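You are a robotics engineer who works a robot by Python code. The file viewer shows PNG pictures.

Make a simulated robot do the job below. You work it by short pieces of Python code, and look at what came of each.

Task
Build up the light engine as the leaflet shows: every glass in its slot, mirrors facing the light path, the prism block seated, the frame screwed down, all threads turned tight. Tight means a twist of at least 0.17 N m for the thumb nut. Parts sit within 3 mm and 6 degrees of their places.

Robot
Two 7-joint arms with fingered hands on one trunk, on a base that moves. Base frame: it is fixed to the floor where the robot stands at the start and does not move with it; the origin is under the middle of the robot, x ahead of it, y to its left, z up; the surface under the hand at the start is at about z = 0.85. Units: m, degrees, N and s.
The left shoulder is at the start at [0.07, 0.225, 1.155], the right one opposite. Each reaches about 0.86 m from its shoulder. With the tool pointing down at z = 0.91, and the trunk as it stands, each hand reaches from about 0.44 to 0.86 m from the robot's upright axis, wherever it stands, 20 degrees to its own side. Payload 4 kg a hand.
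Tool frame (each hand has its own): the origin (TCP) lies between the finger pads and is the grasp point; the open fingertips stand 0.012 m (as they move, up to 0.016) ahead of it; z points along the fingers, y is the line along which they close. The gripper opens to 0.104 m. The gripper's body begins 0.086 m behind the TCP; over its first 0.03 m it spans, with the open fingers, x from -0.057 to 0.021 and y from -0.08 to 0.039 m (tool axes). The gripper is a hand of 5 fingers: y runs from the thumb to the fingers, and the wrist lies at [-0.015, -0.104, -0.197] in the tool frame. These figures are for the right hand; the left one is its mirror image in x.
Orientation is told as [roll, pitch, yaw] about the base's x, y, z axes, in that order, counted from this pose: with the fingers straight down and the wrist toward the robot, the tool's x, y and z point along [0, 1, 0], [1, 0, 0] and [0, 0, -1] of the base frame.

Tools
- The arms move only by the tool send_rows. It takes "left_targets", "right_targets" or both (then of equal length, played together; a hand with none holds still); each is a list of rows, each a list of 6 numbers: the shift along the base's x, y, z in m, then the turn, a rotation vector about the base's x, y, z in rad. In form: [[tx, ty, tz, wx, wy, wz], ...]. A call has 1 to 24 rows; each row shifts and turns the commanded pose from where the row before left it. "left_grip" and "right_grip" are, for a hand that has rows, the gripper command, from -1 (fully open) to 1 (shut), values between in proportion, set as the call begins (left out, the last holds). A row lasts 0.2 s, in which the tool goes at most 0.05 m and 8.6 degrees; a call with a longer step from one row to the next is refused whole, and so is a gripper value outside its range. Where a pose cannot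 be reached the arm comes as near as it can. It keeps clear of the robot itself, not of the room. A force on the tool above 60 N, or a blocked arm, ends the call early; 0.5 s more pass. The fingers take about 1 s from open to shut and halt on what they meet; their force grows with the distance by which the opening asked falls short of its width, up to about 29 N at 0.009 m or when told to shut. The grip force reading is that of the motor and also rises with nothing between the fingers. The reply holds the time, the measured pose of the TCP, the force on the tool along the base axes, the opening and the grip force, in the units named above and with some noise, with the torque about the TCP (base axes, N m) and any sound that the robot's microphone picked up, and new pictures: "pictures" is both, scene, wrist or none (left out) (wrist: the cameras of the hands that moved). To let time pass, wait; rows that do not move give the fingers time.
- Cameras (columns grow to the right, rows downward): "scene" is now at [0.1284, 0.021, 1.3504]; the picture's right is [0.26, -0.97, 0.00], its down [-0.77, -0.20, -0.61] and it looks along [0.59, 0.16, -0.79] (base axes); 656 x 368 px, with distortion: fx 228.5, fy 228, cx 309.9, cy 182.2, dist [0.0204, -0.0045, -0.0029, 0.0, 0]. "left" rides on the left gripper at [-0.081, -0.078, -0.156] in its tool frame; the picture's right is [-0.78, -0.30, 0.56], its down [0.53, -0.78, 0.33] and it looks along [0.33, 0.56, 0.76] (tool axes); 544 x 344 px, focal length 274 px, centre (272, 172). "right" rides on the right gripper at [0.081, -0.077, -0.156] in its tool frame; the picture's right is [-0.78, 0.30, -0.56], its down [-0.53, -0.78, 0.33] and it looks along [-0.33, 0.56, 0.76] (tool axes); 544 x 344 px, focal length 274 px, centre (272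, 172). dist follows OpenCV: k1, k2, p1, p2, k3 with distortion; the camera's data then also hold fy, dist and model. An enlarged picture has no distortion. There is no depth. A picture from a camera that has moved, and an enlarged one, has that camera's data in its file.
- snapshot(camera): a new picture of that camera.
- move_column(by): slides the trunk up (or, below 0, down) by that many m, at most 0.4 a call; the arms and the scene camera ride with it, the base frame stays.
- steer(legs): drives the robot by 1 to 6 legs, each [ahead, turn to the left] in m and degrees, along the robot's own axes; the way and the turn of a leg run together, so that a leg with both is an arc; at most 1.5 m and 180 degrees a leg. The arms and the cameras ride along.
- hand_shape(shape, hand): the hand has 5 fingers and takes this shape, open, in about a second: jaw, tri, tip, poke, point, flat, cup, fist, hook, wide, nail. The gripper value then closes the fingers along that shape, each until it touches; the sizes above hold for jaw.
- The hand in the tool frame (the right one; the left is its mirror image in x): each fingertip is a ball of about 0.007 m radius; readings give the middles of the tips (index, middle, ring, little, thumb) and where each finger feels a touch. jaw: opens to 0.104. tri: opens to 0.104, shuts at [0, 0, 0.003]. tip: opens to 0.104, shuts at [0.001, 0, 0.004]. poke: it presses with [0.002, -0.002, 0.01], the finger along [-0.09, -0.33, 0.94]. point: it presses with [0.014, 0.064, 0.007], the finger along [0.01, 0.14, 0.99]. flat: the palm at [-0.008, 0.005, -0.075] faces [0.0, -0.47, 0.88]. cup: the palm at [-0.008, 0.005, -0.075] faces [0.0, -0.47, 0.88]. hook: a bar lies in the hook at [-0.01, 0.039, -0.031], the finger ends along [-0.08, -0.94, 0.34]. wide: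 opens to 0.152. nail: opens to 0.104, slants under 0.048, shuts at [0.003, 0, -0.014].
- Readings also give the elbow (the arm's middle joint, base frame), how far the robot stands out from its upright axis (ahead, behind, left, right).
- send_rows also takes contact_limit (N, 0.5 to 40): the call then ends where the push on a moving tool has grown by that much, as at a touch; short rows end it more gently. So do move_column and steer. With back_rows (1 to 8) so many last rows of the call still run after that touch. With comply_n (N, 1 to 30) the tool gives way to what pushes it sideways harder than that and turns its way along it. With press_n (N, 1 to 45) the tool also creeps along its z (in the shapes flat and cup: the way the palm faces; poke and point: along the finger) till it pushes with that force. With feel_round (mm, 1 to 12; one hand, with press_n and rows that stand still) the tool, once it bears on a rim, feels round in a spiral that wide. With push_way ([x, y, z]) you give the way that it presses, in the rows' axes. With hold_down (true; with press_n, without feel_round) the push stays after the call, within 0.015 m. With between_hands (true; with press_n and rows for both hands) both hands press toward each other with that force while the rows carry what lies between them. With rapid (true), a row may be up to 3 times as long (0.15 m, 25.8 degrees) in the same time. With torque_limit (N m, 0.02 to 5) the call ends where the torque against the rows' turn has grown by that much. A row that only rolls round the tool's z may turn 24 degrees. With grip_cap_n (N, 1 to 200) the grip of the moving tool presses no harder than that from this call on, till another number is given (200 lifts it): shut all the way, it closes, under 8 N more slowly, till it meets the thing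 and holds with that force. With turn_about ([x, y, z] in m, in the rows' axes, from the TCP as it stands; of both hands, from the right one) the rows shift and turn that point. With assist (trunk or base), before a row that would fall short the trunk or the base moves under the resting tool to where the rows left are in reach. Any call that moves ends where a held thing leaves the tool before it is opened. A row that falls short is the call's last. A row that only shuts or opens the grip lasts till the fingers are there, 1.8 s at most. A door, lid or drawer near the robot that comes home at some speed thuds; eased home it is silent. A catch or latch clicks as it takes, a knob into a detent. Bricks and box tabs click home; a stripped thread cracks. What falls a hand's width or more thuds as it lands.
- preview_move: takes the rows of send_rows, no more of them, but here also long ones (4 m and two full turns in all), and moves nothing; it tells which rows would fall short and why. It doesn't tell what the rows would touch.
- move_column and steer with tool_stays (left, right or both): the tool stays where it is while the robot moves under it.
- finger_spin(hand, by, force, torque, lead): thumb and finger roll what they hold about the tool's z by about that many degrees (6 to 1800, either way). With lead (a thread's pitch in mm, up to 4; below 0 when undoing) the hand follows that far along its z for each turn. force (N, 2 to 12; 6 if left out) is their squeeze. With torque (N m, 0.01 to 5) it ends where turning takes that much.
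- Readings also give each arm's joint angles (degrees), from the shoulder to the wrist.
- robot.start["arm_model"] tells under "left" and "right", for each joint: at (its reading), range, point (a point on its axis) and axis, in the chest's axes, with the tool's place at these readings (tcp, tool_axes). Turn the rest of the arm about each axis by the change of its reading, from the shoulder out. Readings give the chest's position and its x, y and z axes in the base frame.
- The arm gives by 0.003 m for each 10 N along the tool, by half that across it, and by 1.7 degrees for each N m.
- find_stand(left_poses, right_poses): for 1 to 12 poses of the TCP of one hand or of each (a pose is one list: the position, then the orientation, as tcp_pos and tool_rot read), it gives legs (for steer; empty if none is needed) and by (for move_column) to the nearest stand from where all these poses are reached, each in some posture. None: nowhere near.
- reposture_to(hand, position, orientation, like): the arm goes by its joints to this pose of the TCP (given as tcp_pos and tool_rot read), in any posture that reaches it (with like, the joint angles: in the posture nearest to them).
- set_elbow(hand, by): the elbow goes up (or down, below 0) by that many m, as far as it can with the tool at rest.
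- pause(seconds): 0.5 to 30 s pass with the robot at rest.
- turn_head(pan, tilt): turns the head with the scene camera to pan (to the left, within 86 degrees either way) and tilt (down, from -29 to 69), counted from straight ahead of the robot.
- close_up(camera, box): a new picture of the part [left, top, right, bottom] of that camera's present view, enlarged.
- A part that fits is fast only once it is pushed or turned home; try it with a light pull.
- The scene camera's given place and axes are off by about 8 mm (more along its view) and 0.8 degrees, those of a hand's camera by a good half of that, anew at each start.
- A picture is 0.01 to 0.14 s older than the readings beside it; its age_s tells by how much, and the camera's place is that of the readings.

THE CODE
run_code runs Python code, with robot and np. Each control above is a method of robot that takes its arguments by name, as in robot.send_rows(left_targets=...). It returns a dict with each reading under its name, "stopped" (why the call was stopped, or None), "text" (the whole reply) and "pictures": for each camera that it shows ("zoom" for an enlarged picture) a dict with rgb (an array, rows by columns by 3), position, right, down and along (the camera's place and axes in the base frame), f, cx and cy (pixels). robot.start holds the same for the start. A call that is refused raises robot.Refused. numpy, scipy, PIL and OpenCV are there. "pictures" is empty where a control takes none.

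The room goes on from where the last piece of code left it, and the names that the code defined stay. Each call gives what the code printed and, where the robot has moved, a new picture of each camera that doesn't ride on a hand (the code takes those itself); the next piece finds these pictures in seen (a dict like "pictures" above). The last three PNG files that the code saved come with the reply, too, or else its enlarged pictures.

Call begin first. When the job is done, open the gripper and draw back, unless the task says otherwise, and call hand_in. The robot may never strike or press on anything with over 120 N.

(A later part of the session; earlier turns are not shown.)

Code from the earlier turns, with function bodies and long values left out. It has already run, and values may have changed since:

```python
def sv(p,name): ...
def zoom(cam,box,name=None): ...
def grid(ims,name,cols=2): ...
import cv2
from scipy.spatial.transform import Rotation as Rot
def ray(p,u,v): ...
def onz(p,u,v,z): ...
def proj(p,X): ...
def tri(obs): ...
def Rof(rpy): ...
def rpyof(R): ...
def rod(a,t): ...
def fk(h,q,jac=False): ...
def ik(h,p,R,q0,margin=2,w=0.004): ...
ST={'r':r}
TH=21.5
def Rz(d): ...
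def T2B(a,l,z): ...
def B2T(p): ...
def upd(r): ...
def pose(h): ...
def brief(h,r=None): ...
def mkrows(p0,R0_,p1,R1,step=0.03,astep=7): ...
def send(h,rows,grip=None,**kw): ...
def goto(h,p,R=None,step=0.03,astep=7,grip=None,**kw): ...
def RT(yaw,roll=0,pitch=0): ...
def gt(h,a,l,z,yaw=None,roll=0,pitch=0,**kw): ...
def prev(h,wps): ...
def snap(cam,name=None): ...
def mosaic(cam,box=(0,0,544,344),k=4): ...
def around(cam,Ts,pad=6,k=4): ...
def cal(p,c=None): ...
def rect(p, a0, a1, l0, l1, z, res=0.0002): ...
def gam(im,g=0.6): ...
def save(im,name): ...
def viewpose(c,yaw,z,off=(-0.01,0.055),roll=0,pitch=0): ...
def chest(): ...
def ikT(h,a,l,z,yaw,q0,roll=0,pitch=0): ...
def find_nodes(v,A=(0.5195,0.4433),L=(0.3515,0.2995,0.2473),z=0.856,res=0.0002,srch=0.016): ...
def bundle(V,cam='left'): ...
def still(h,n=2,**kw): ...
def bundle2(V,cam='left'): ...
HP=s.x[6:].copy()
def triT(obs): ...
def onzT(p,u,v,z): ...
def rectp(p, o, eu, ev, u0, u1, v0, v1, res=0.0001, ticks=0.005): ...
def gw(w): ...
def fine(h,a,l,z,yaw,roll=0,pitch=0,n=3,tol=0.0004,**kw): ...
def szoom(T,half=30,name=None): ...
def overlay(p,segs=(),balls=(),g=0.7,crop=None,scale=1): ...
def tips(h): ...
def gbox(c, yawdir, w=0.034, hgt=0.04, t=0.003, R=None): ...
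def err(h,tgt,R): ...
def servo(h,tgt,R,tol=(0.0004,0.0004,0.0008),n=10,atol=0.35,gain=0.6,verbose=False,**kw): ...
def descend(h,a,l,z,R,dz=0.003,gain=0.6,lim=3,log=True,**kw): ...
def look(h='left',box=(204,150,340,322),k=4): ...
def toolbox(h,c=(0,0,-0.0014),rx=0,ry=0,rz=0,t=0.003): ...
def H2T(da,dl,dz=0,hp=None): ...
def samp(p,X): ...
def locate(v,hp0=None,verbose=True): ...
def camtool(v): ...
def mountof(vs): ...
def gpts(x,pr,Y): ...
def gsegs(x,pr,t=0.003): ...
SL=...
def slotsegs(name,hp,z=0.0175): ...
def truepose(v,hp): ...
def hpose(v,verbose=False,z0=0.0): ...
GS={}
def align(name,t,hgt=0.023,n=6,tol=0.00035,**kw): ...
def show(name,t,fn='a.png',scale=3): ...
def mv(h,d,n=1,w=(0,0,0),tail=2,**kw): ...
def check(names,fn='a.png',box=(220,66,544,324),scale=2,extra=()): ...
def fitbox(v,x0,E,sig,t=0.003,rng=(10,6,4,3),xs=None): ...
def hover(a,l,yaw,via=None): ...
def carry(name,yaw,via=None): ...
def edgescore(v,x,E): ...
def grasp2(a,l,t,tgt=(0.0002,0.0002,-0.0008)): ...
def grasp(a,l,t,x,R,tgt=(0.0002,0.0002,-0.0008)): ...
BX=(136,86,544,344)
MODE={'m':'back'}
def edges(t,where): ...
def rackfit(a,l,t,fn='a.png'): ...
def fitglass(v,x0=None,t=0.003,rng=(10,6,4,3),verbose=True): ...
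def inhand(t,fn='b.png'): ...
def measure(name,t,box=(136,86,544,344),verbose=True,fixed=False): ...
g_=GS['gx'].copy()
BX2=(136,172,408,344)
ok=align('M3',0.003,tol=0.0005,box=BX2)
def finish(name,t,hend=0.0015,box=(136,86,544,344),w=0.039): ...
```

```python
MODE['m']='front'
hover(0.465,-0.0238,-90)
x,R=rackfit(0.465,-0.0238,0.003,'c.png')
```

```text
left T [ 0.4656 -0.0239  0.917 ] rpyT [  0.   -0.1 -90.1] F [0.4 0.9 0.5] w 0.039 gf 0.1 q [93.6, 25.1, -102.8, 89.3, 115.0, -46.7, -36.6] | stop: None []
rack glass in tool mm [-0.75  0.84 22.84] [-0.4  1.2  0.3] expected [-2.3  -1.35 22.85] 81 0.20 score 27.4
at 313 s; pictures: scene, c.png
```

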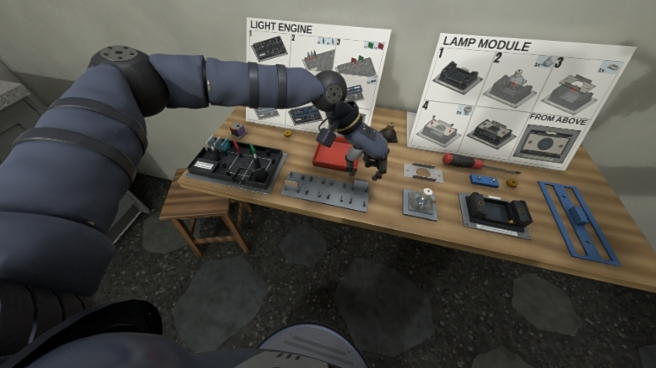

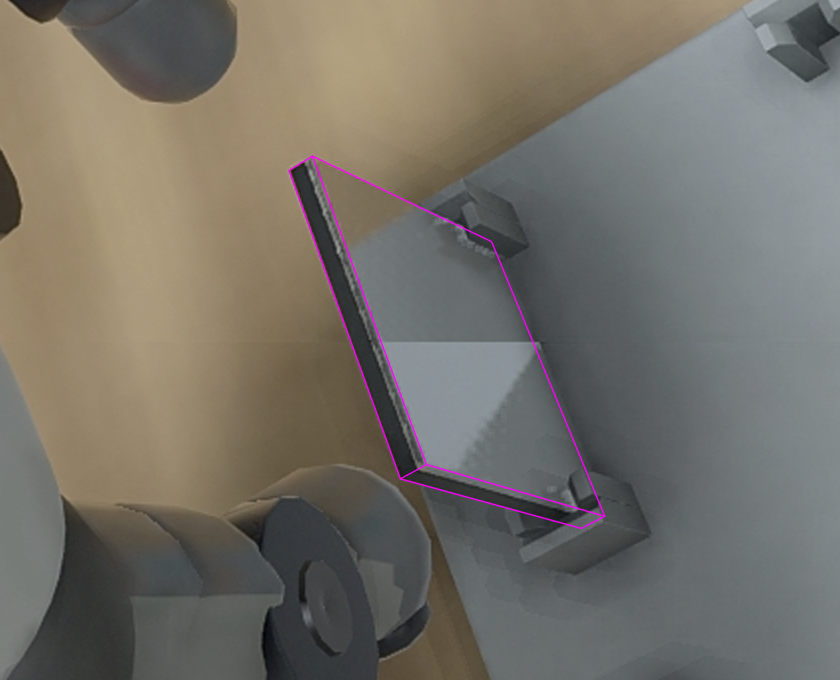

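```python
ok=grasp(0.465,-0.0238,0.003,x,R);print(ok)
if ok: inhand(0.003)
print(prev('left',[(0.465,-0.0238,0.975,-90),(0.5113,0.2433,0.975,-135),(0.5113,0.2433,0.895,-135)]).split('\n')[0])
```

```text
mv [-1.  -0.7 -4. ] -> T [ 0.4653 -0.0254  0.9115] F [-0.5  0.1 -0.4] w 0.039 gf 0.0  
 mv [  0.    0.  -19.6] -> T [ 0.4645 -0.025   0.8935] F [-0.6  0.2  0.2] w 0.039 gf 0.0  
rack glass in tool mm [-0.08 -0.23 -1.44] [0.1 0.4 0. ] expected [ 0.48 -0.68 -1.78] 76 0.24 score 22.3
closed 0.0328 4.9 [[-0.0003, 0.0162, 0.0043], None, None, None, [0.0006, -0.017, 0.0032]]
left T [ 0.464  -0.0248  0.9466] rpyT [ -0.1   0.4 -90.1] F [0.  1.4 0.5] w 0.0327 gf 5.0 q [97.1, 25.3, -101.7, 89.9, 116.9, -49.6, -35.0] | stop: None ['left_touch: [[0.0, 0.0154, 0.0045], -, -, -, [0.0, -0.0179, 0.003]]']
True
glass in tool mm [ 0.12  0.67 -1.7 ] deg [ 1.3  0.6 -0.6] bottom [ 0.55 -0.23 38.29] n 64 med 0.21 score 27.0
every row is in reach
at 320 s; pictures: scene, a.png, b.png
```

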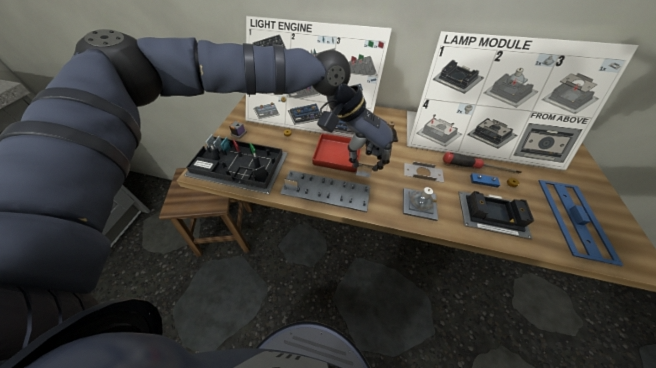

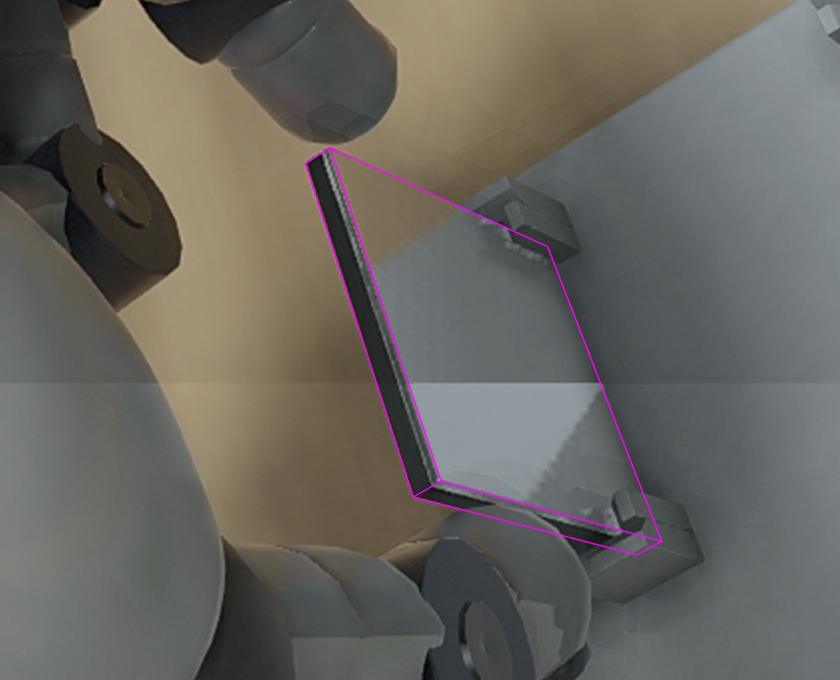

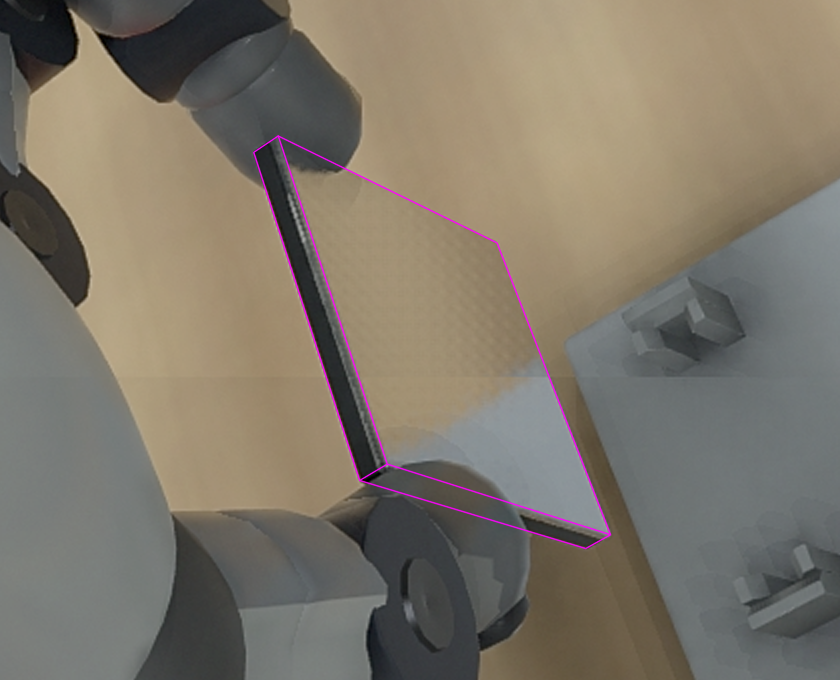

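```python
carry('M2',-135)
ok=align('M2',0.003,tol=0.0005,box=BX,fixed=True);print(ok);show('M2',0.003,'b.png',2)
print(fitglass(GS['v'],GS['gx']))
```

```text
left T [0.5121 0.2423 0.936 ] rpyT [   0.5    0.  -134.8] F [-0.7  0.3  0.7] w 0.032 gf 5.1 q [89.4, 36.3, -94.1, 57.5, 126.3, -100.1, -111.7] | stop: None ['left_touch: [[0.0, 0.0167, 0.0043], -, -, -, [-0.0009, -0.0174, 0.0031]]']
cam corr mm [ 1.82 -0.6  -0.25] deg [0.02 0.26 0.02] n 88 96 med 0.014
M2 bottom: tool y -1.41 tool x 2.40 height 39.22 mm; rot err [-0.1  1.4 -0.8]
M2 bottom: tool y -0.44 tool x 0.94 height 23.79 mm; rot err [-0.1 -0.1 -0.3]
M2 bottom: tool y 0.31 tool x 0.93 height 22.61 mm; rot err [-0.1 -0.1 -0.3]
True
glass in tool mm [ 0.01  0.45 -1.84] deg [1.4 0.6 0.1] bottom [ 0.46 -0.51 38.15] n 64 med 0.23 score 29.5
[ 0.      0.0004 -0.0018  1.3793  0.6465  0.1116]
at 328 s; pictures: scene, b.png
```

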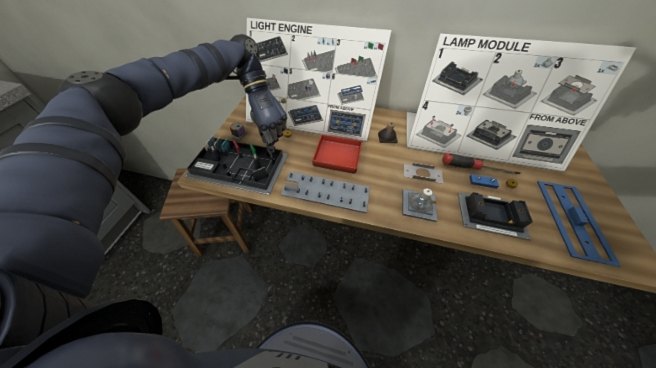

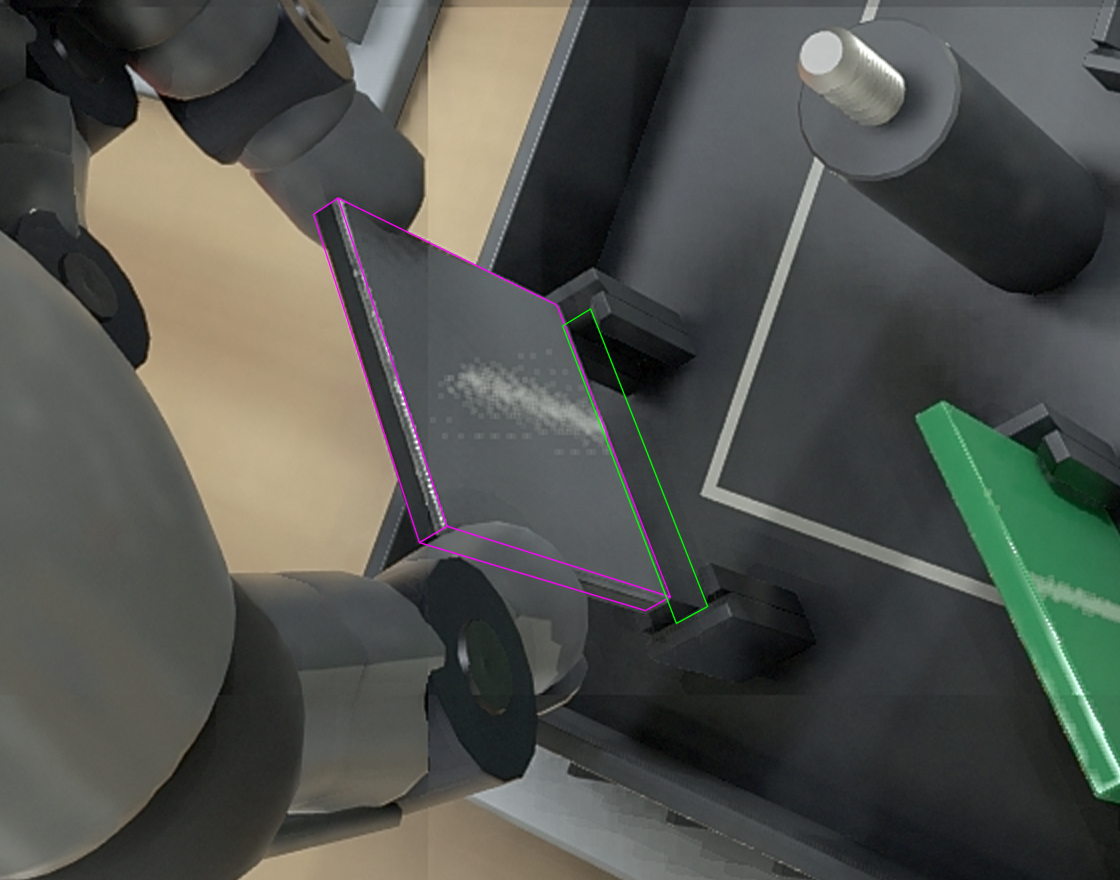

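```python
r=mv('left',(0,0,-0.012),8,contact_limit=2)
measure('M2',0.003,box=BX);show('M2',0.003,scale=2);print(ST['r'].get('left_touch'))
if not r['stopped'] and np.abs(GS['gx'][3:]).max()<5 and finish('M2',0.003,box=BX): v=check(['green','M2'],'c.png',box=BX)
```

```text
mv [  0.   0. -12.] -> T [0.5105 0.2429 0.9077] F [-0.3 -0.2 -0.2] w 0.032 gf 4.9  
cam corr mm [ 1.34 -0.23  0.77] deg [-0.04  0.23 -0.08] n 89 94 med 0.011
glass in tool mm [-0.1   0.35 -2.11] deg [0.6 0.4 0. ] bottom [ 0.18 -0.06 37.89] n 62 med 0.18 score 26.2
M2 bottom: tool y 0.44 tool x 0.43 height 11.45 mm; rot err [ 0.2 -0.8  0.3]
[[0.0001, 0.0156, 0.0037], None, None, None, [0.0005, -0.0181, 0.0015]]
 mv [-0.3 -0.1 -3. ] -> T [0.5099 0.2427 0.9039] F [ 0.8 -1.6 -1.1] w 0.032 gf 5.0  
 mv [ 0.   0.  -6.9] -> T [0.5104 0.2434 0.897 ] F [ 0.2 -0.1 -0.2] w 0.032 gf 5.2  
M2 bottom: tool y 1.37 tool x 1.22 height 0.54 mm; rot err [1.1 0.9 0.1]
left T [0.5103 0.2432 0.897 ] rpyT [  -0.5   -1.  -135.5] F [-0.3 -0.5 -0.6] w 0.0392 gf 0.0 q [85.2, 34.9, -93.9, 54.8, 124.8, -99.2, -114.4] | stop: None []
 mv [ 0.  0. 18.] -> T [0.5105 0.2426 0.9152] F [-0.  -0.1  0.1] w 0.0392 gf 0.1  
 mv [ 0.  0. 25.] -> T [0.511  0.2438 0.9405] F [ 0.1 -0.3 -0. ] w 0.0392 gf 0.1  
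cam corr mm [ 1.16  0.3  -0.64] deg [-0.05  0.28 -0.04] n 89 95 med 0.013
at 338 s; pictures: scene, a.png, b.png, c.png
```

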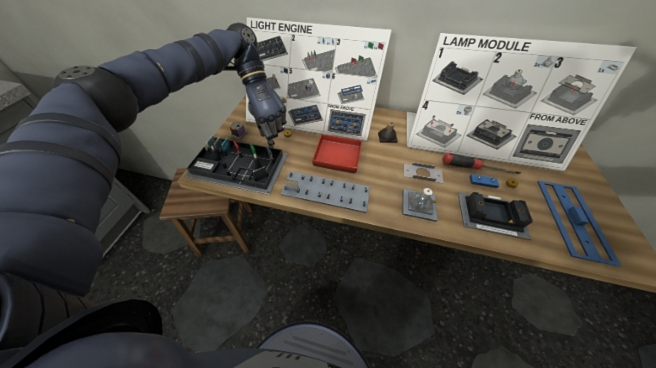

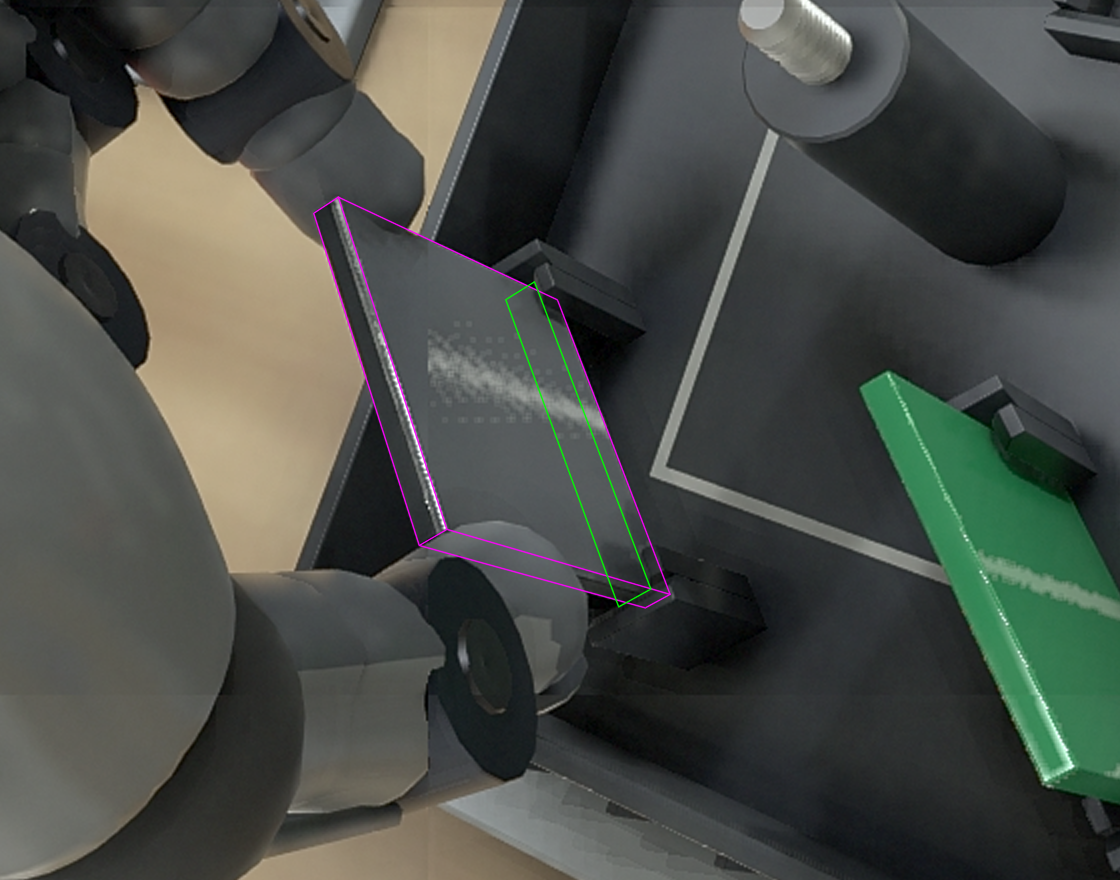

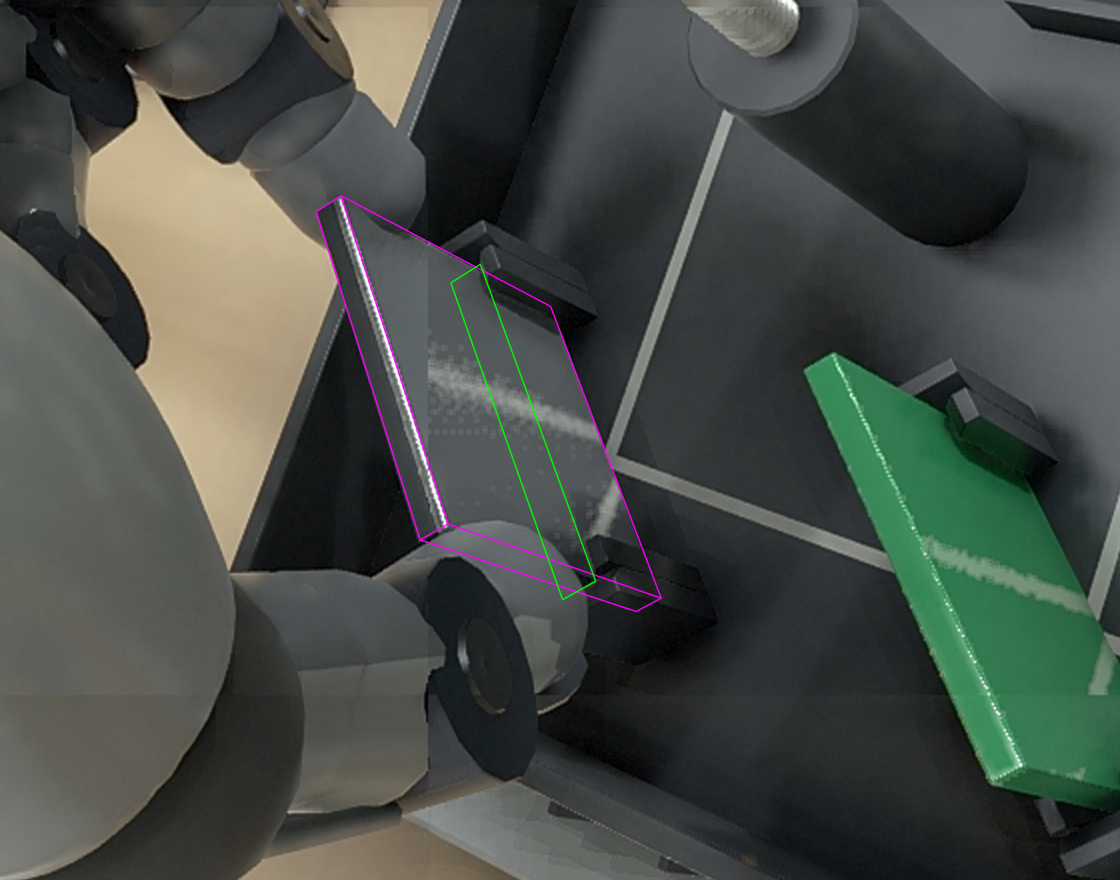

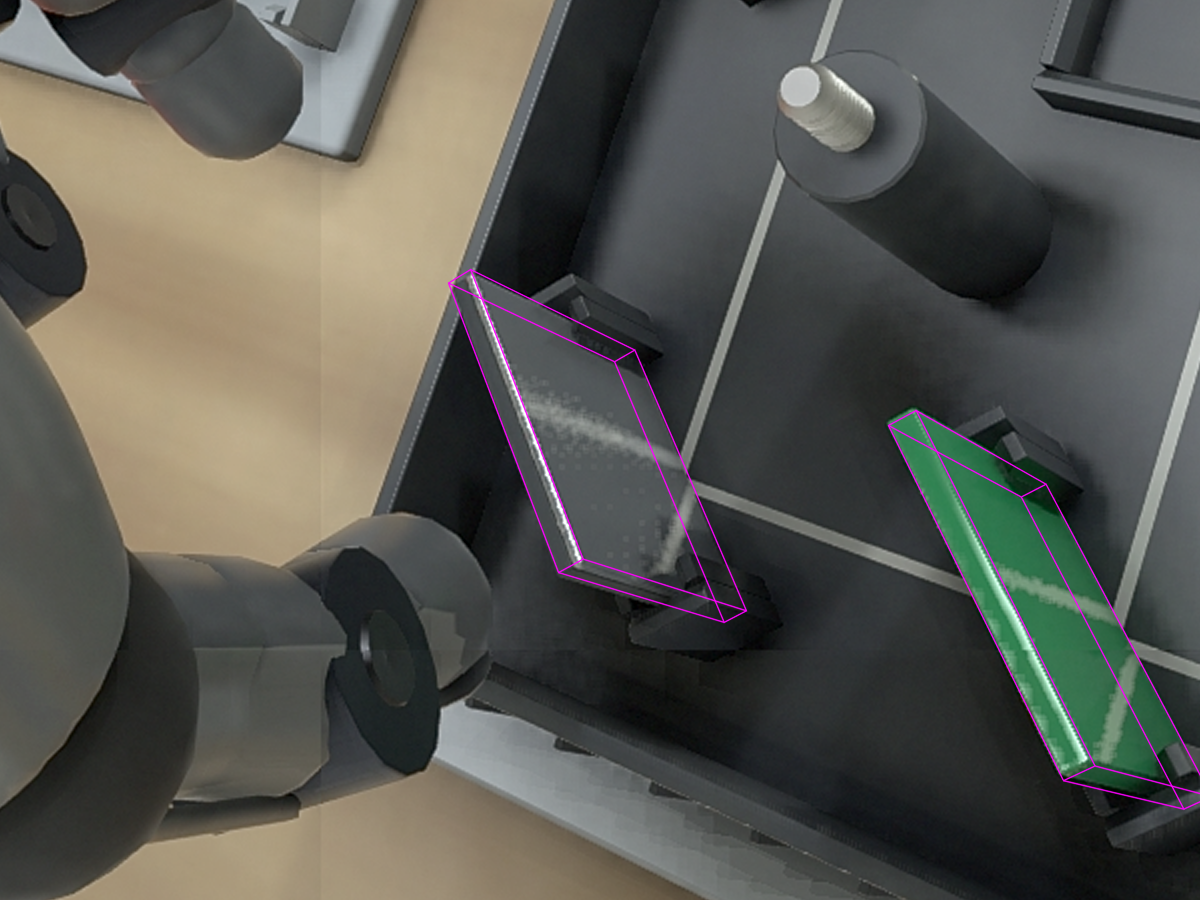

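```python
hover(0.419,0.1503,-90)
x,R=rackfit(0.419,0.1503,0.003,'c.png')
ok=np.abs(x[:2]).max()<0.004 and grasp(0.419,0.1503,0.003,x,R);print(ok)
if ok: inhand(0.003)
```

```text
left T [0.4196 0.1499 0.9156] rpyT [ -0.4   0.  -90. ] F [-0.7  0.2  0. ] w 0.0395 gf 0.0 q [90.5, 54.9, -99.2, 106.0, 115.4, -54.4, -49.1] | stop: None []
rack glass in tool mm [ 0.79 -0.11 21.04] [-0.4  1.5  0.3] expected [-0.86 -1.61 20.37] 81 0.21 score 26.1
 mv [ 0.5  0.3 -4. ] -> T [0.4191 0.1498 0.9111] F [0.4 0.2 1.1] w 0.0395 gf 0.0  
 mv [  0.    0.  -17.8] -> T [0.4201 0.1503 0.8935] F [-0.2 -0.3 -0.4] w 0.0395 gf 0.1  
rack glass in tool mm [-0.07  0.7  -1.46] [-0.   0.8  0.3] expected [-1.78  0.24 -1.42] 80 0.26 score 25.1
closed 0.0285 5.0 [[-0.0004, 0.0172, 0.0045], None, None, None, [-0.0002, -0.0173, 0.0028]]
left T [0.4205 0.1499 0.947 ] rpyT [ -0.3   0.  -90. ] F [-0.7  0.6 -0.9] w 0.0285 gf 5.1 q [94.1, 55.2, -97.9, 106.5, 117.6, -57.6, -47.4] | stop: None ['left_touch: [[0.0004, 0.0174, 0.0038], -, -, -, [0.0006, -0.0166, 0.0025]]']
True
glass in tool mm [-0.19  1.47 -1.45] deg [0.7 0.7 0.1] bottom [ 0.31  1.   38.55] n 64 med 0.03 score 30.0
at 351 s; pictures: scene, c.png, a.png, b.png
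```

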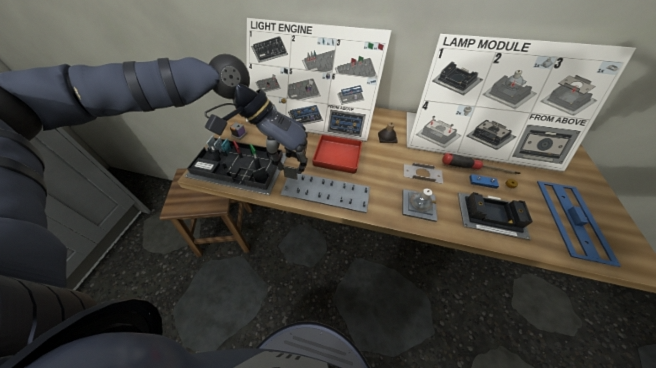

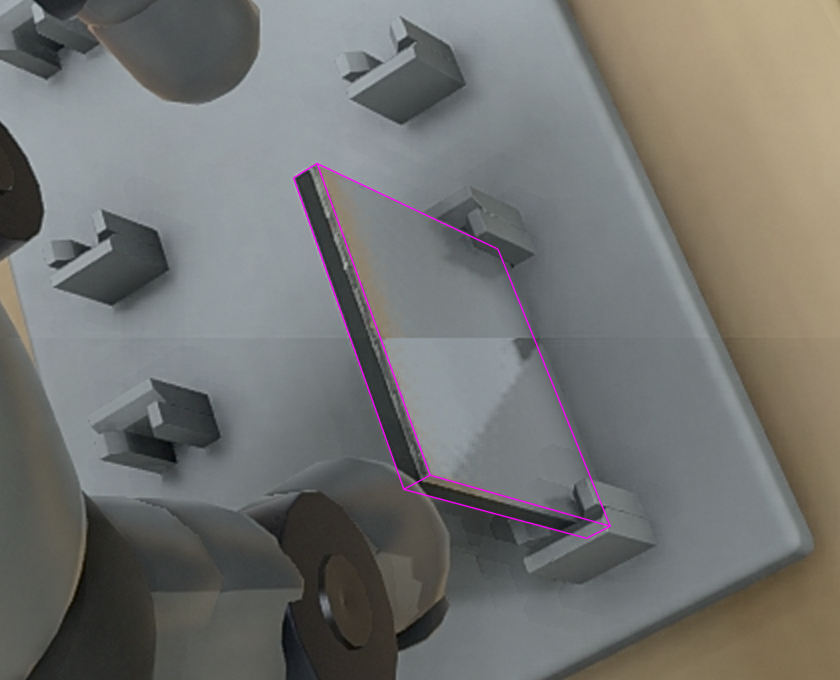

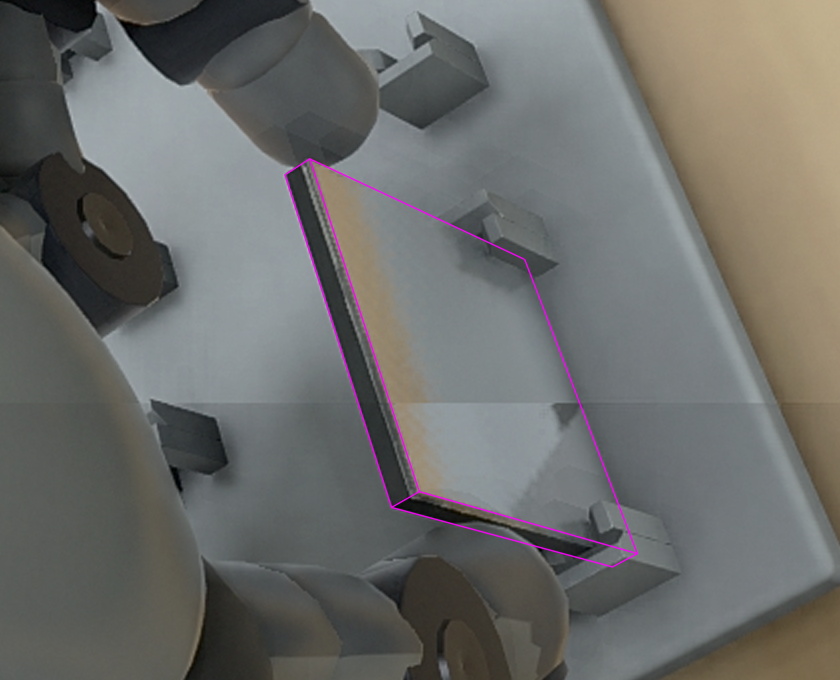

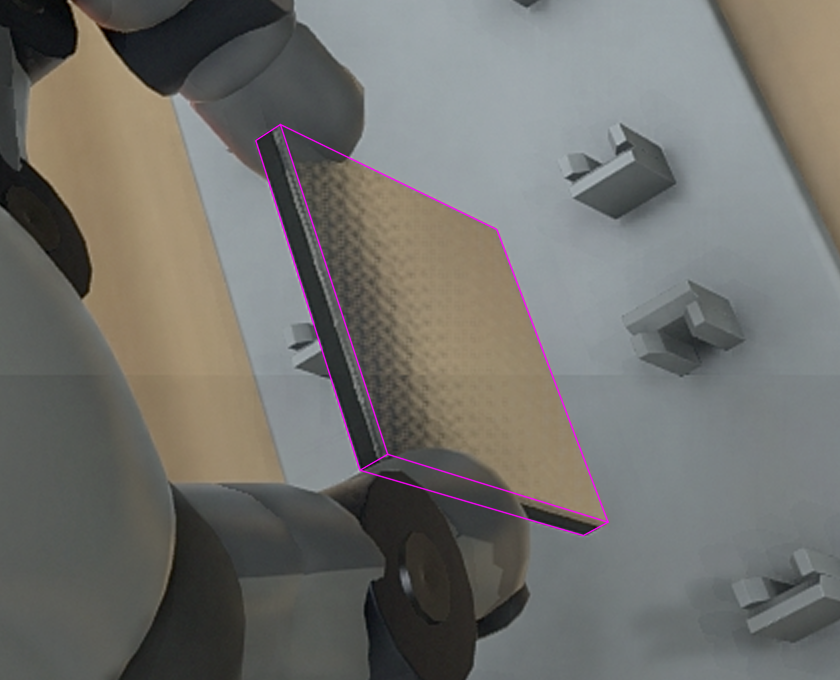

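```python
print(prev('left',[(0.42,0.15,0.975,-90),(0.45,0.25,0.975,-20),(0.4355,0.3475,0.975,45),(0.4355,0.3475,0.895,45)]).split('\n')[0])
carry('M1',45,via=[(0.45,0.25,0.975,-20)])
BX3=(136,43,544,301)
ok=align('M1',0.003,tol=0.0005,box=BX3,fixed=True);print(ok);show('M1',0.003,'b.png',2)
print(fitglass(GS['v'],GS['gx']))
```

```text
every row is in reach
left T [0.4351 0.3477 0.9333] rpyT [-0.2  0.4 45.3] F [ 1.1  0.4 -1.3] w 0.03 gf 5.5 q [103.0, 68.8, -109.7, 124.0, 53.7, -88.6, 103.3] | stop: None ['left_touch: [[-0.0007, 0.017, 0.0039], -, -, -, [0.0001, -0.0173, 0.0032]]']
cam corr mm [-1.39  0.27 -0.18] deg [-0.04 -0.32  0.01] n 93 97 med 0.012
M1 bottom: tool y 0.03 tool x 0.60 height 37.83 mm; rot err [ 0.4 -0.9 -0.1]
M1 bottom: tool y 0.66 tool x 0.40 height 22.12 mm; rot err [0.  0.3 0.2]
True
glass in tool mm [-0.37  1.59 -1.84] deg [ 1.5  0.4 -0.2] bottom [-0.07  0.56 38.15] n 62 med 0.02 score 25.6
[-0.0004  0.0016 -0.0018  1.4753  0.4325 -0.1943]
at 360 s; pictures: scene, b.png
```

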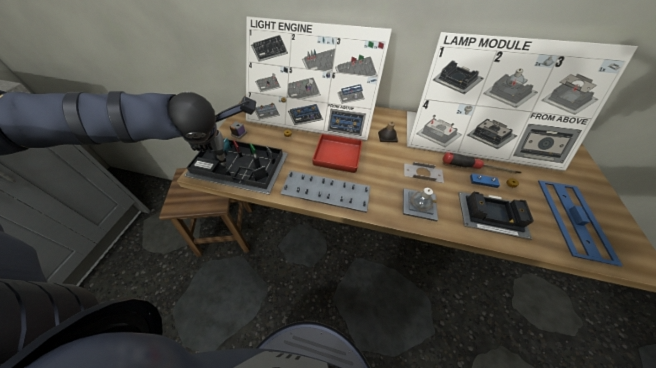

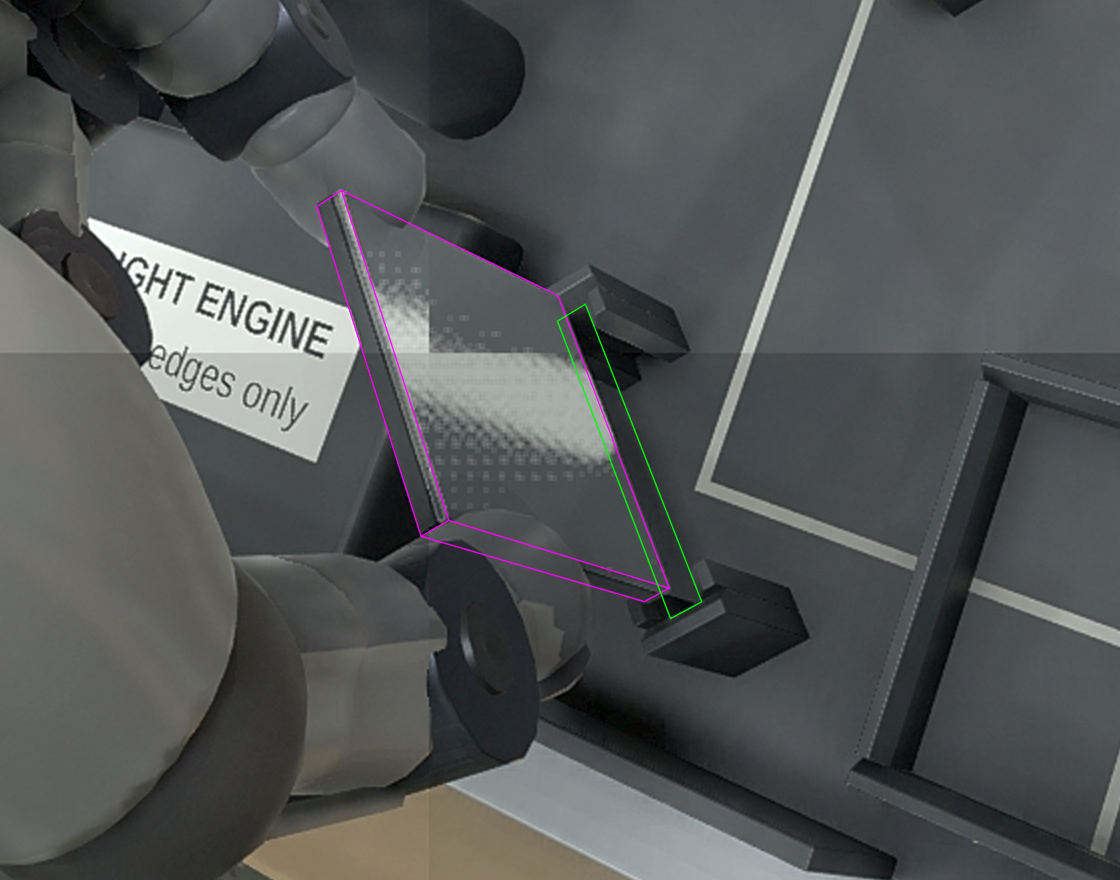

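```python
r=mv('left',(0,0,-0.011),8,contact_limit=2)
measure('M1',0.003,box=BX3);show('M1',0.003,scale=2);print(ST['r'].get('left_touch'))
if not r['stopped'] and np.abs(GS['gx'][3:]).max()<5 and finish('M1',0.003,box=BX3): v=check(['red','M1'],'c.png',box=BX3)
```

```text
mv [  0.   0. -11.] -> T [0.435  0.3481 0.9108] F [ 0.1  1.3 -0.3] w 0.0305 gf 4.8 stopped in row 8 (left hand): the force on the tool changed by as much as was asked; the commanded pose now lies on the row's line, as far along as the tool got 
cam corr mm [-0.79 -0.32 -0.55] deg [ 0.07 -0.33 -0.01] n 94 95 med 0.015
glass in tool mm [-0.52  1.99 -2.05] deg [ 1.1  0.9 -0.4] bottom [ 0.12  1.19 37.94] n 64 med 0.03 score 27.4
M1 bottom: tool y 0.37 tool x 0.42 height 14.72 mm; rot err [ 0.2 -0.1 -0.3]
[[0.0005, 0.0174, 0.0044], None, None, None, [-0.0002, -0.0169, 0.0034]]
at 362 s; pictures: scene, a.png
```

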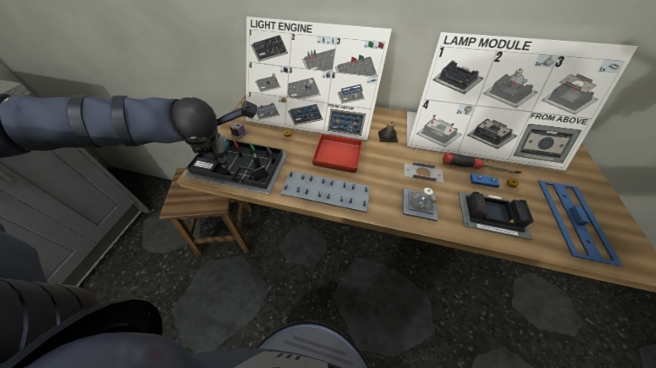

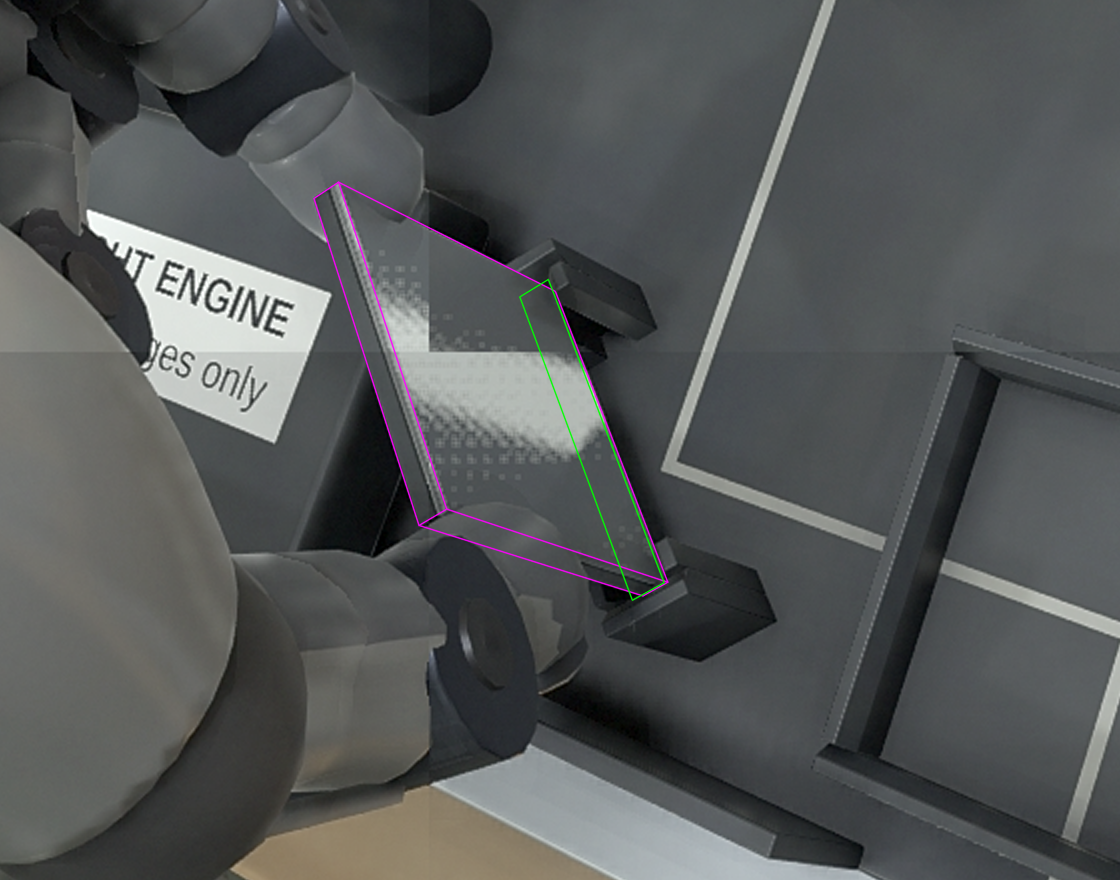

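```python
r=mv('left',(0.0004,0.0004,-0.004),4,contact_limit=2.5)
measure('M1',0.003,box=BX3);show('M1',0.003,scale=2);print(ST['r'].get('left_touch'))
if not r['stopped'] and np.abs(GS['gx'][3:]).max()<5 and finish('M1',0.003,box=BX3): v=check(['red','M1'],'c.png',box=BX3)
```

```text
mv [ 0.4  0.4 -4. ] -> T [0.4362 0.348  0.9065] F [-0.   0.2 -0.1] w 0.0305 gf 4.6  
cam corr mm [-0.59 -0.05 -1.64] deg [ 0.   -0.27 -0.03] n 96 99 med 0.014
glass in tool mm [-0.54  2.19 -1.96] deg [ 2.   1.5 -0.5] bottom [ 0.48  0.81 38.  ] n 63 med 0.02 score 26.4
M1 bottom: tool y 0.36 tool x 0.50 height 10.74 mm; rot err [ 0.4 -1.1 -0.4]
[[-0.0002, 0.0171, 0.004], None, None, None, [0.0, -0.0169, 0.0031]]
 mv [-0.5 -0.2 -3. ] -> T [0.4354 0.3481 0.9059] F [ 0.2  0.8 -0.3] w 0.0312 gf 4.9  
 mv [ 0.   0.  -6.2] -> T [0.4355 0.348  0.8969] F [0.3 0.7 0.2] w 0.0312 gf 5.3  
M1 bottom: tool y 1.37 tool x 0.72 height 1.65 mm; rot err [-0.7  0.9 -0. ]
left T [0.4355 0.3478 0.897 ] rpyT [-0.8 -0.7 44.8] F [ 0.4 -0.7 -0.3] w 0.039 gf 0.0 q [97.8, 68.4, -111.4, 124.0, 47.1, -85.4, 107.2] | stop: None []
 mv [ 0.  0. 18.] -> T [0.4337 0.3477 0.9168] F [-0.3  0.   0.3] w 0.039 gf 0.1  
 mv [ 0.  0. 25.] -> T [0.4342 0.3467 0.9406] F [-0.2 -0.2  0.3] w 0.039 gf 0.2  
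cam corr mm [-1.36 -0.28 -1.05] deg [-0.02 -0.18  0.08] n 93 99 med 0.014
at 370 s; pictures: scene, a.png, b.png, c.png
```

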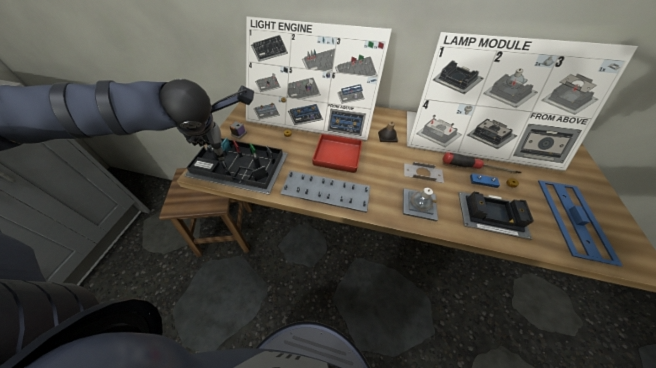

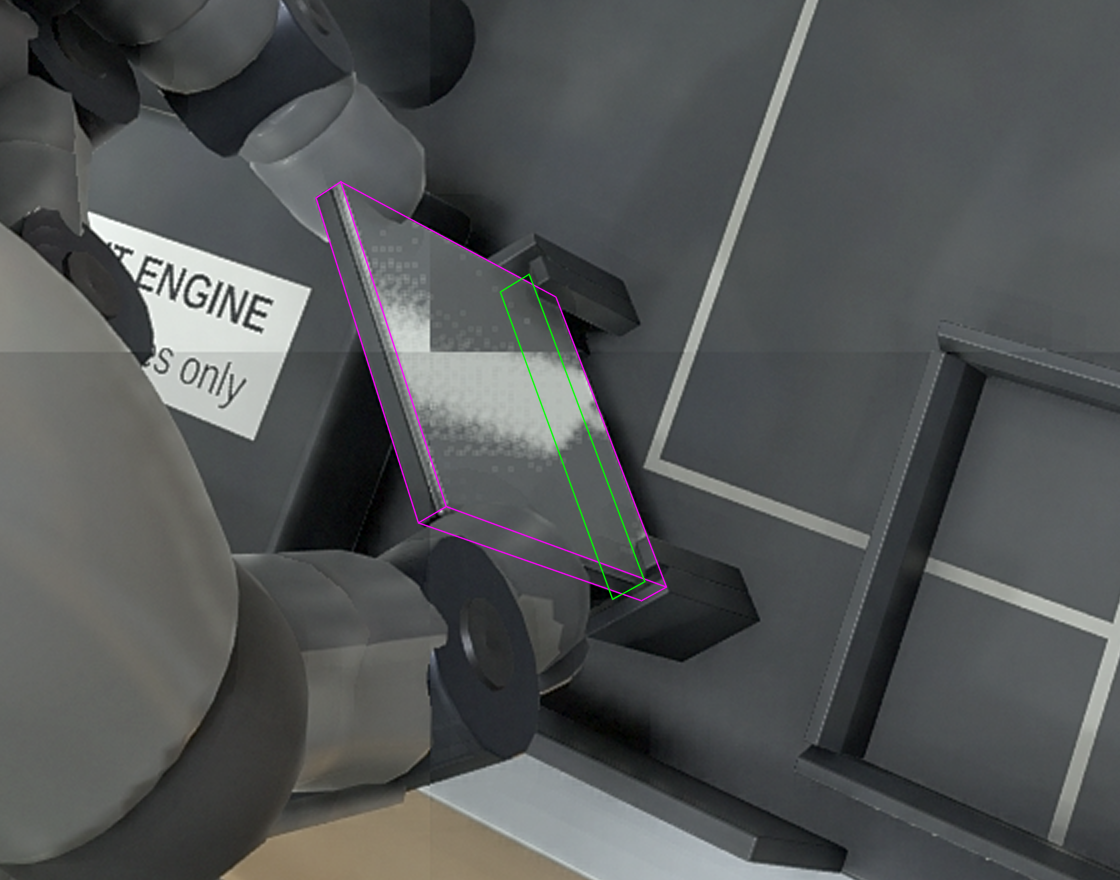

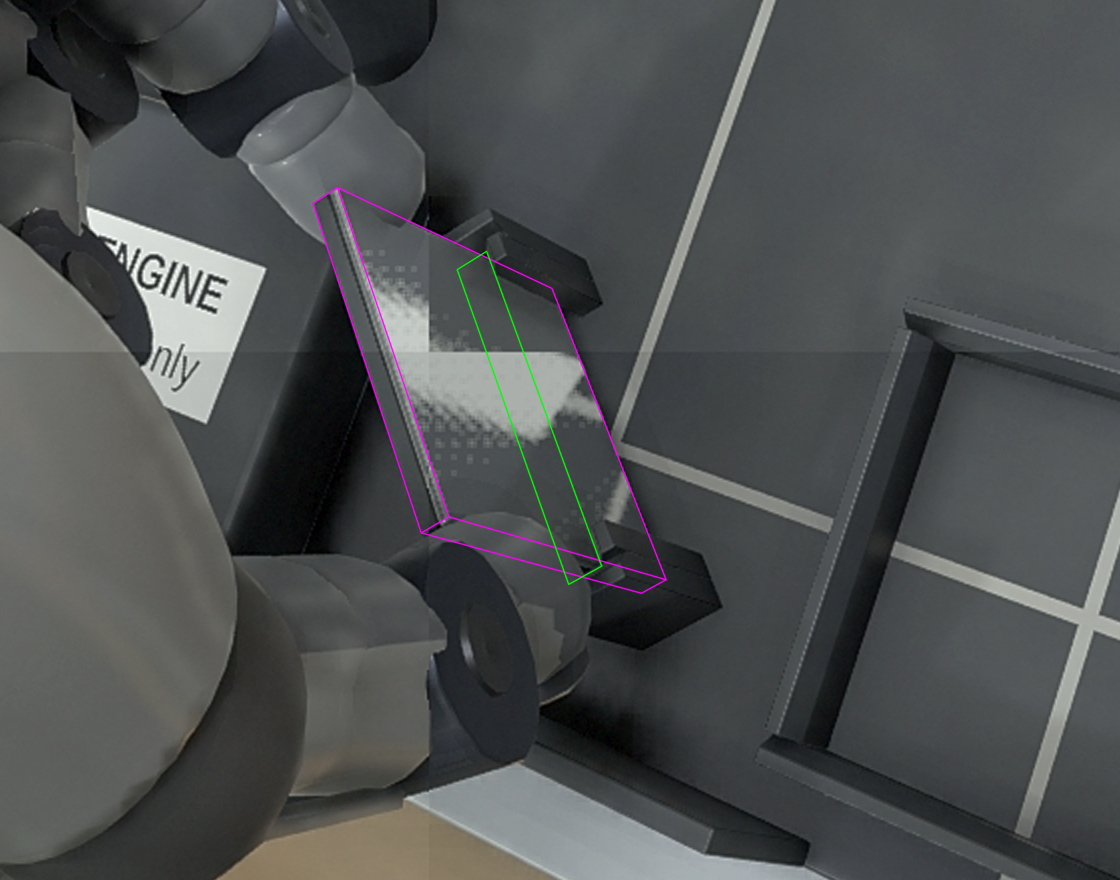

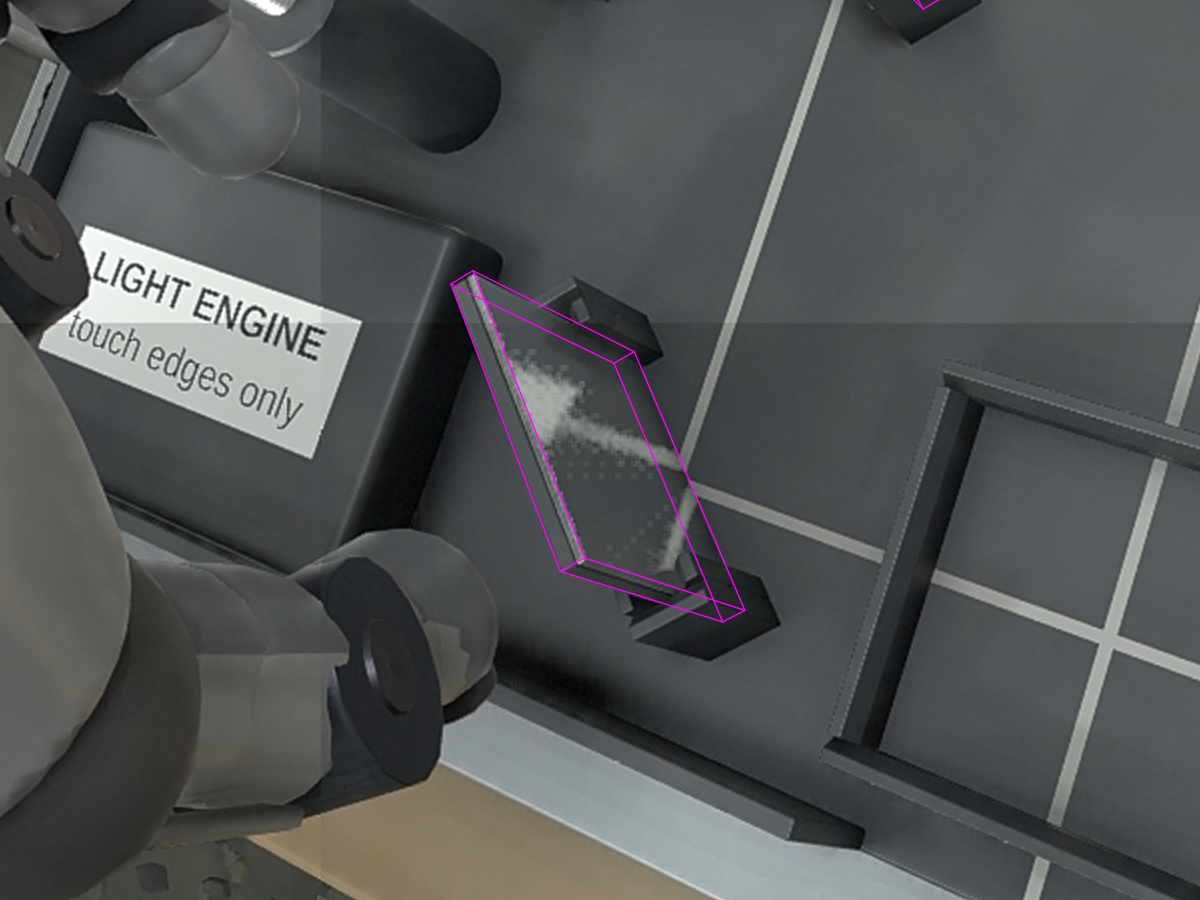

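```python
p=B2T(pose('left')[0]);gt('left',p[0],p[1],0.975)
gt('left',0.57,0.42,0.96,0);still('left');brief('left')
P1=mosaic('left',(136,0,544,344));P1=hpose(P1,True)
gt('left',0.60,0.39,0.96,-50);still('left');brief('left')
P2=mosaic('left',(136,0,544,344));P2=hpose(P2,True)
def crop(v,T,hw=250,hh=220,g=0.7,scale=2):
    u,w=proj(cal(v),T2B(*T))[0].astype(int);u0,w0=max(0,u-hw),max(0,w-hh)
    print('crop origin',u0,w0,'scale',scale)
    return cv2.resize(gam(v['rgb'][w0:w+hh,u0:u+hw],g),None,fx=scale,fy=scale,interpolation=cv2.INTER_CUBIC)
grid([crop(P1,(0.585,0.395,0.87),200,200),crop(P2,(0.585,0.395,0.87),200,200)],'a.png')
```

```text
left T [0.5685 0.4198 0.9606] rpyT [0.4 0.1 0.3] F [ 0.2 -0.4  0.4] w 0.039 gf 0.1 q [103.4, 67.0, -107.3, 87.5, 79.7, -51.3, 26.1] | stop: None []
cam corr mm [-0.14  0.91 -0.37] deg [0.01 0.02 0.02] n 53 38 med 0.014
left T [0.5995 0.3916 0.9596] rpyT [ -0.1   0.  -50.2] F [-0.3 -0.1  0. ] w 0.039 gf 0.0 q [91.0, 53.7, -92.4, 56.4, 120.6, -65.1, -53.9] | stop: None []
cam corr mm [ 0.3   0.53 -0.86] deg [-0.15 -0.02  0.06] n 70 76 med 0.014
crop origin 601 633 scale 2
crop origin 589 775 scale 2
at 376 s; pictures: scene, a.png
```

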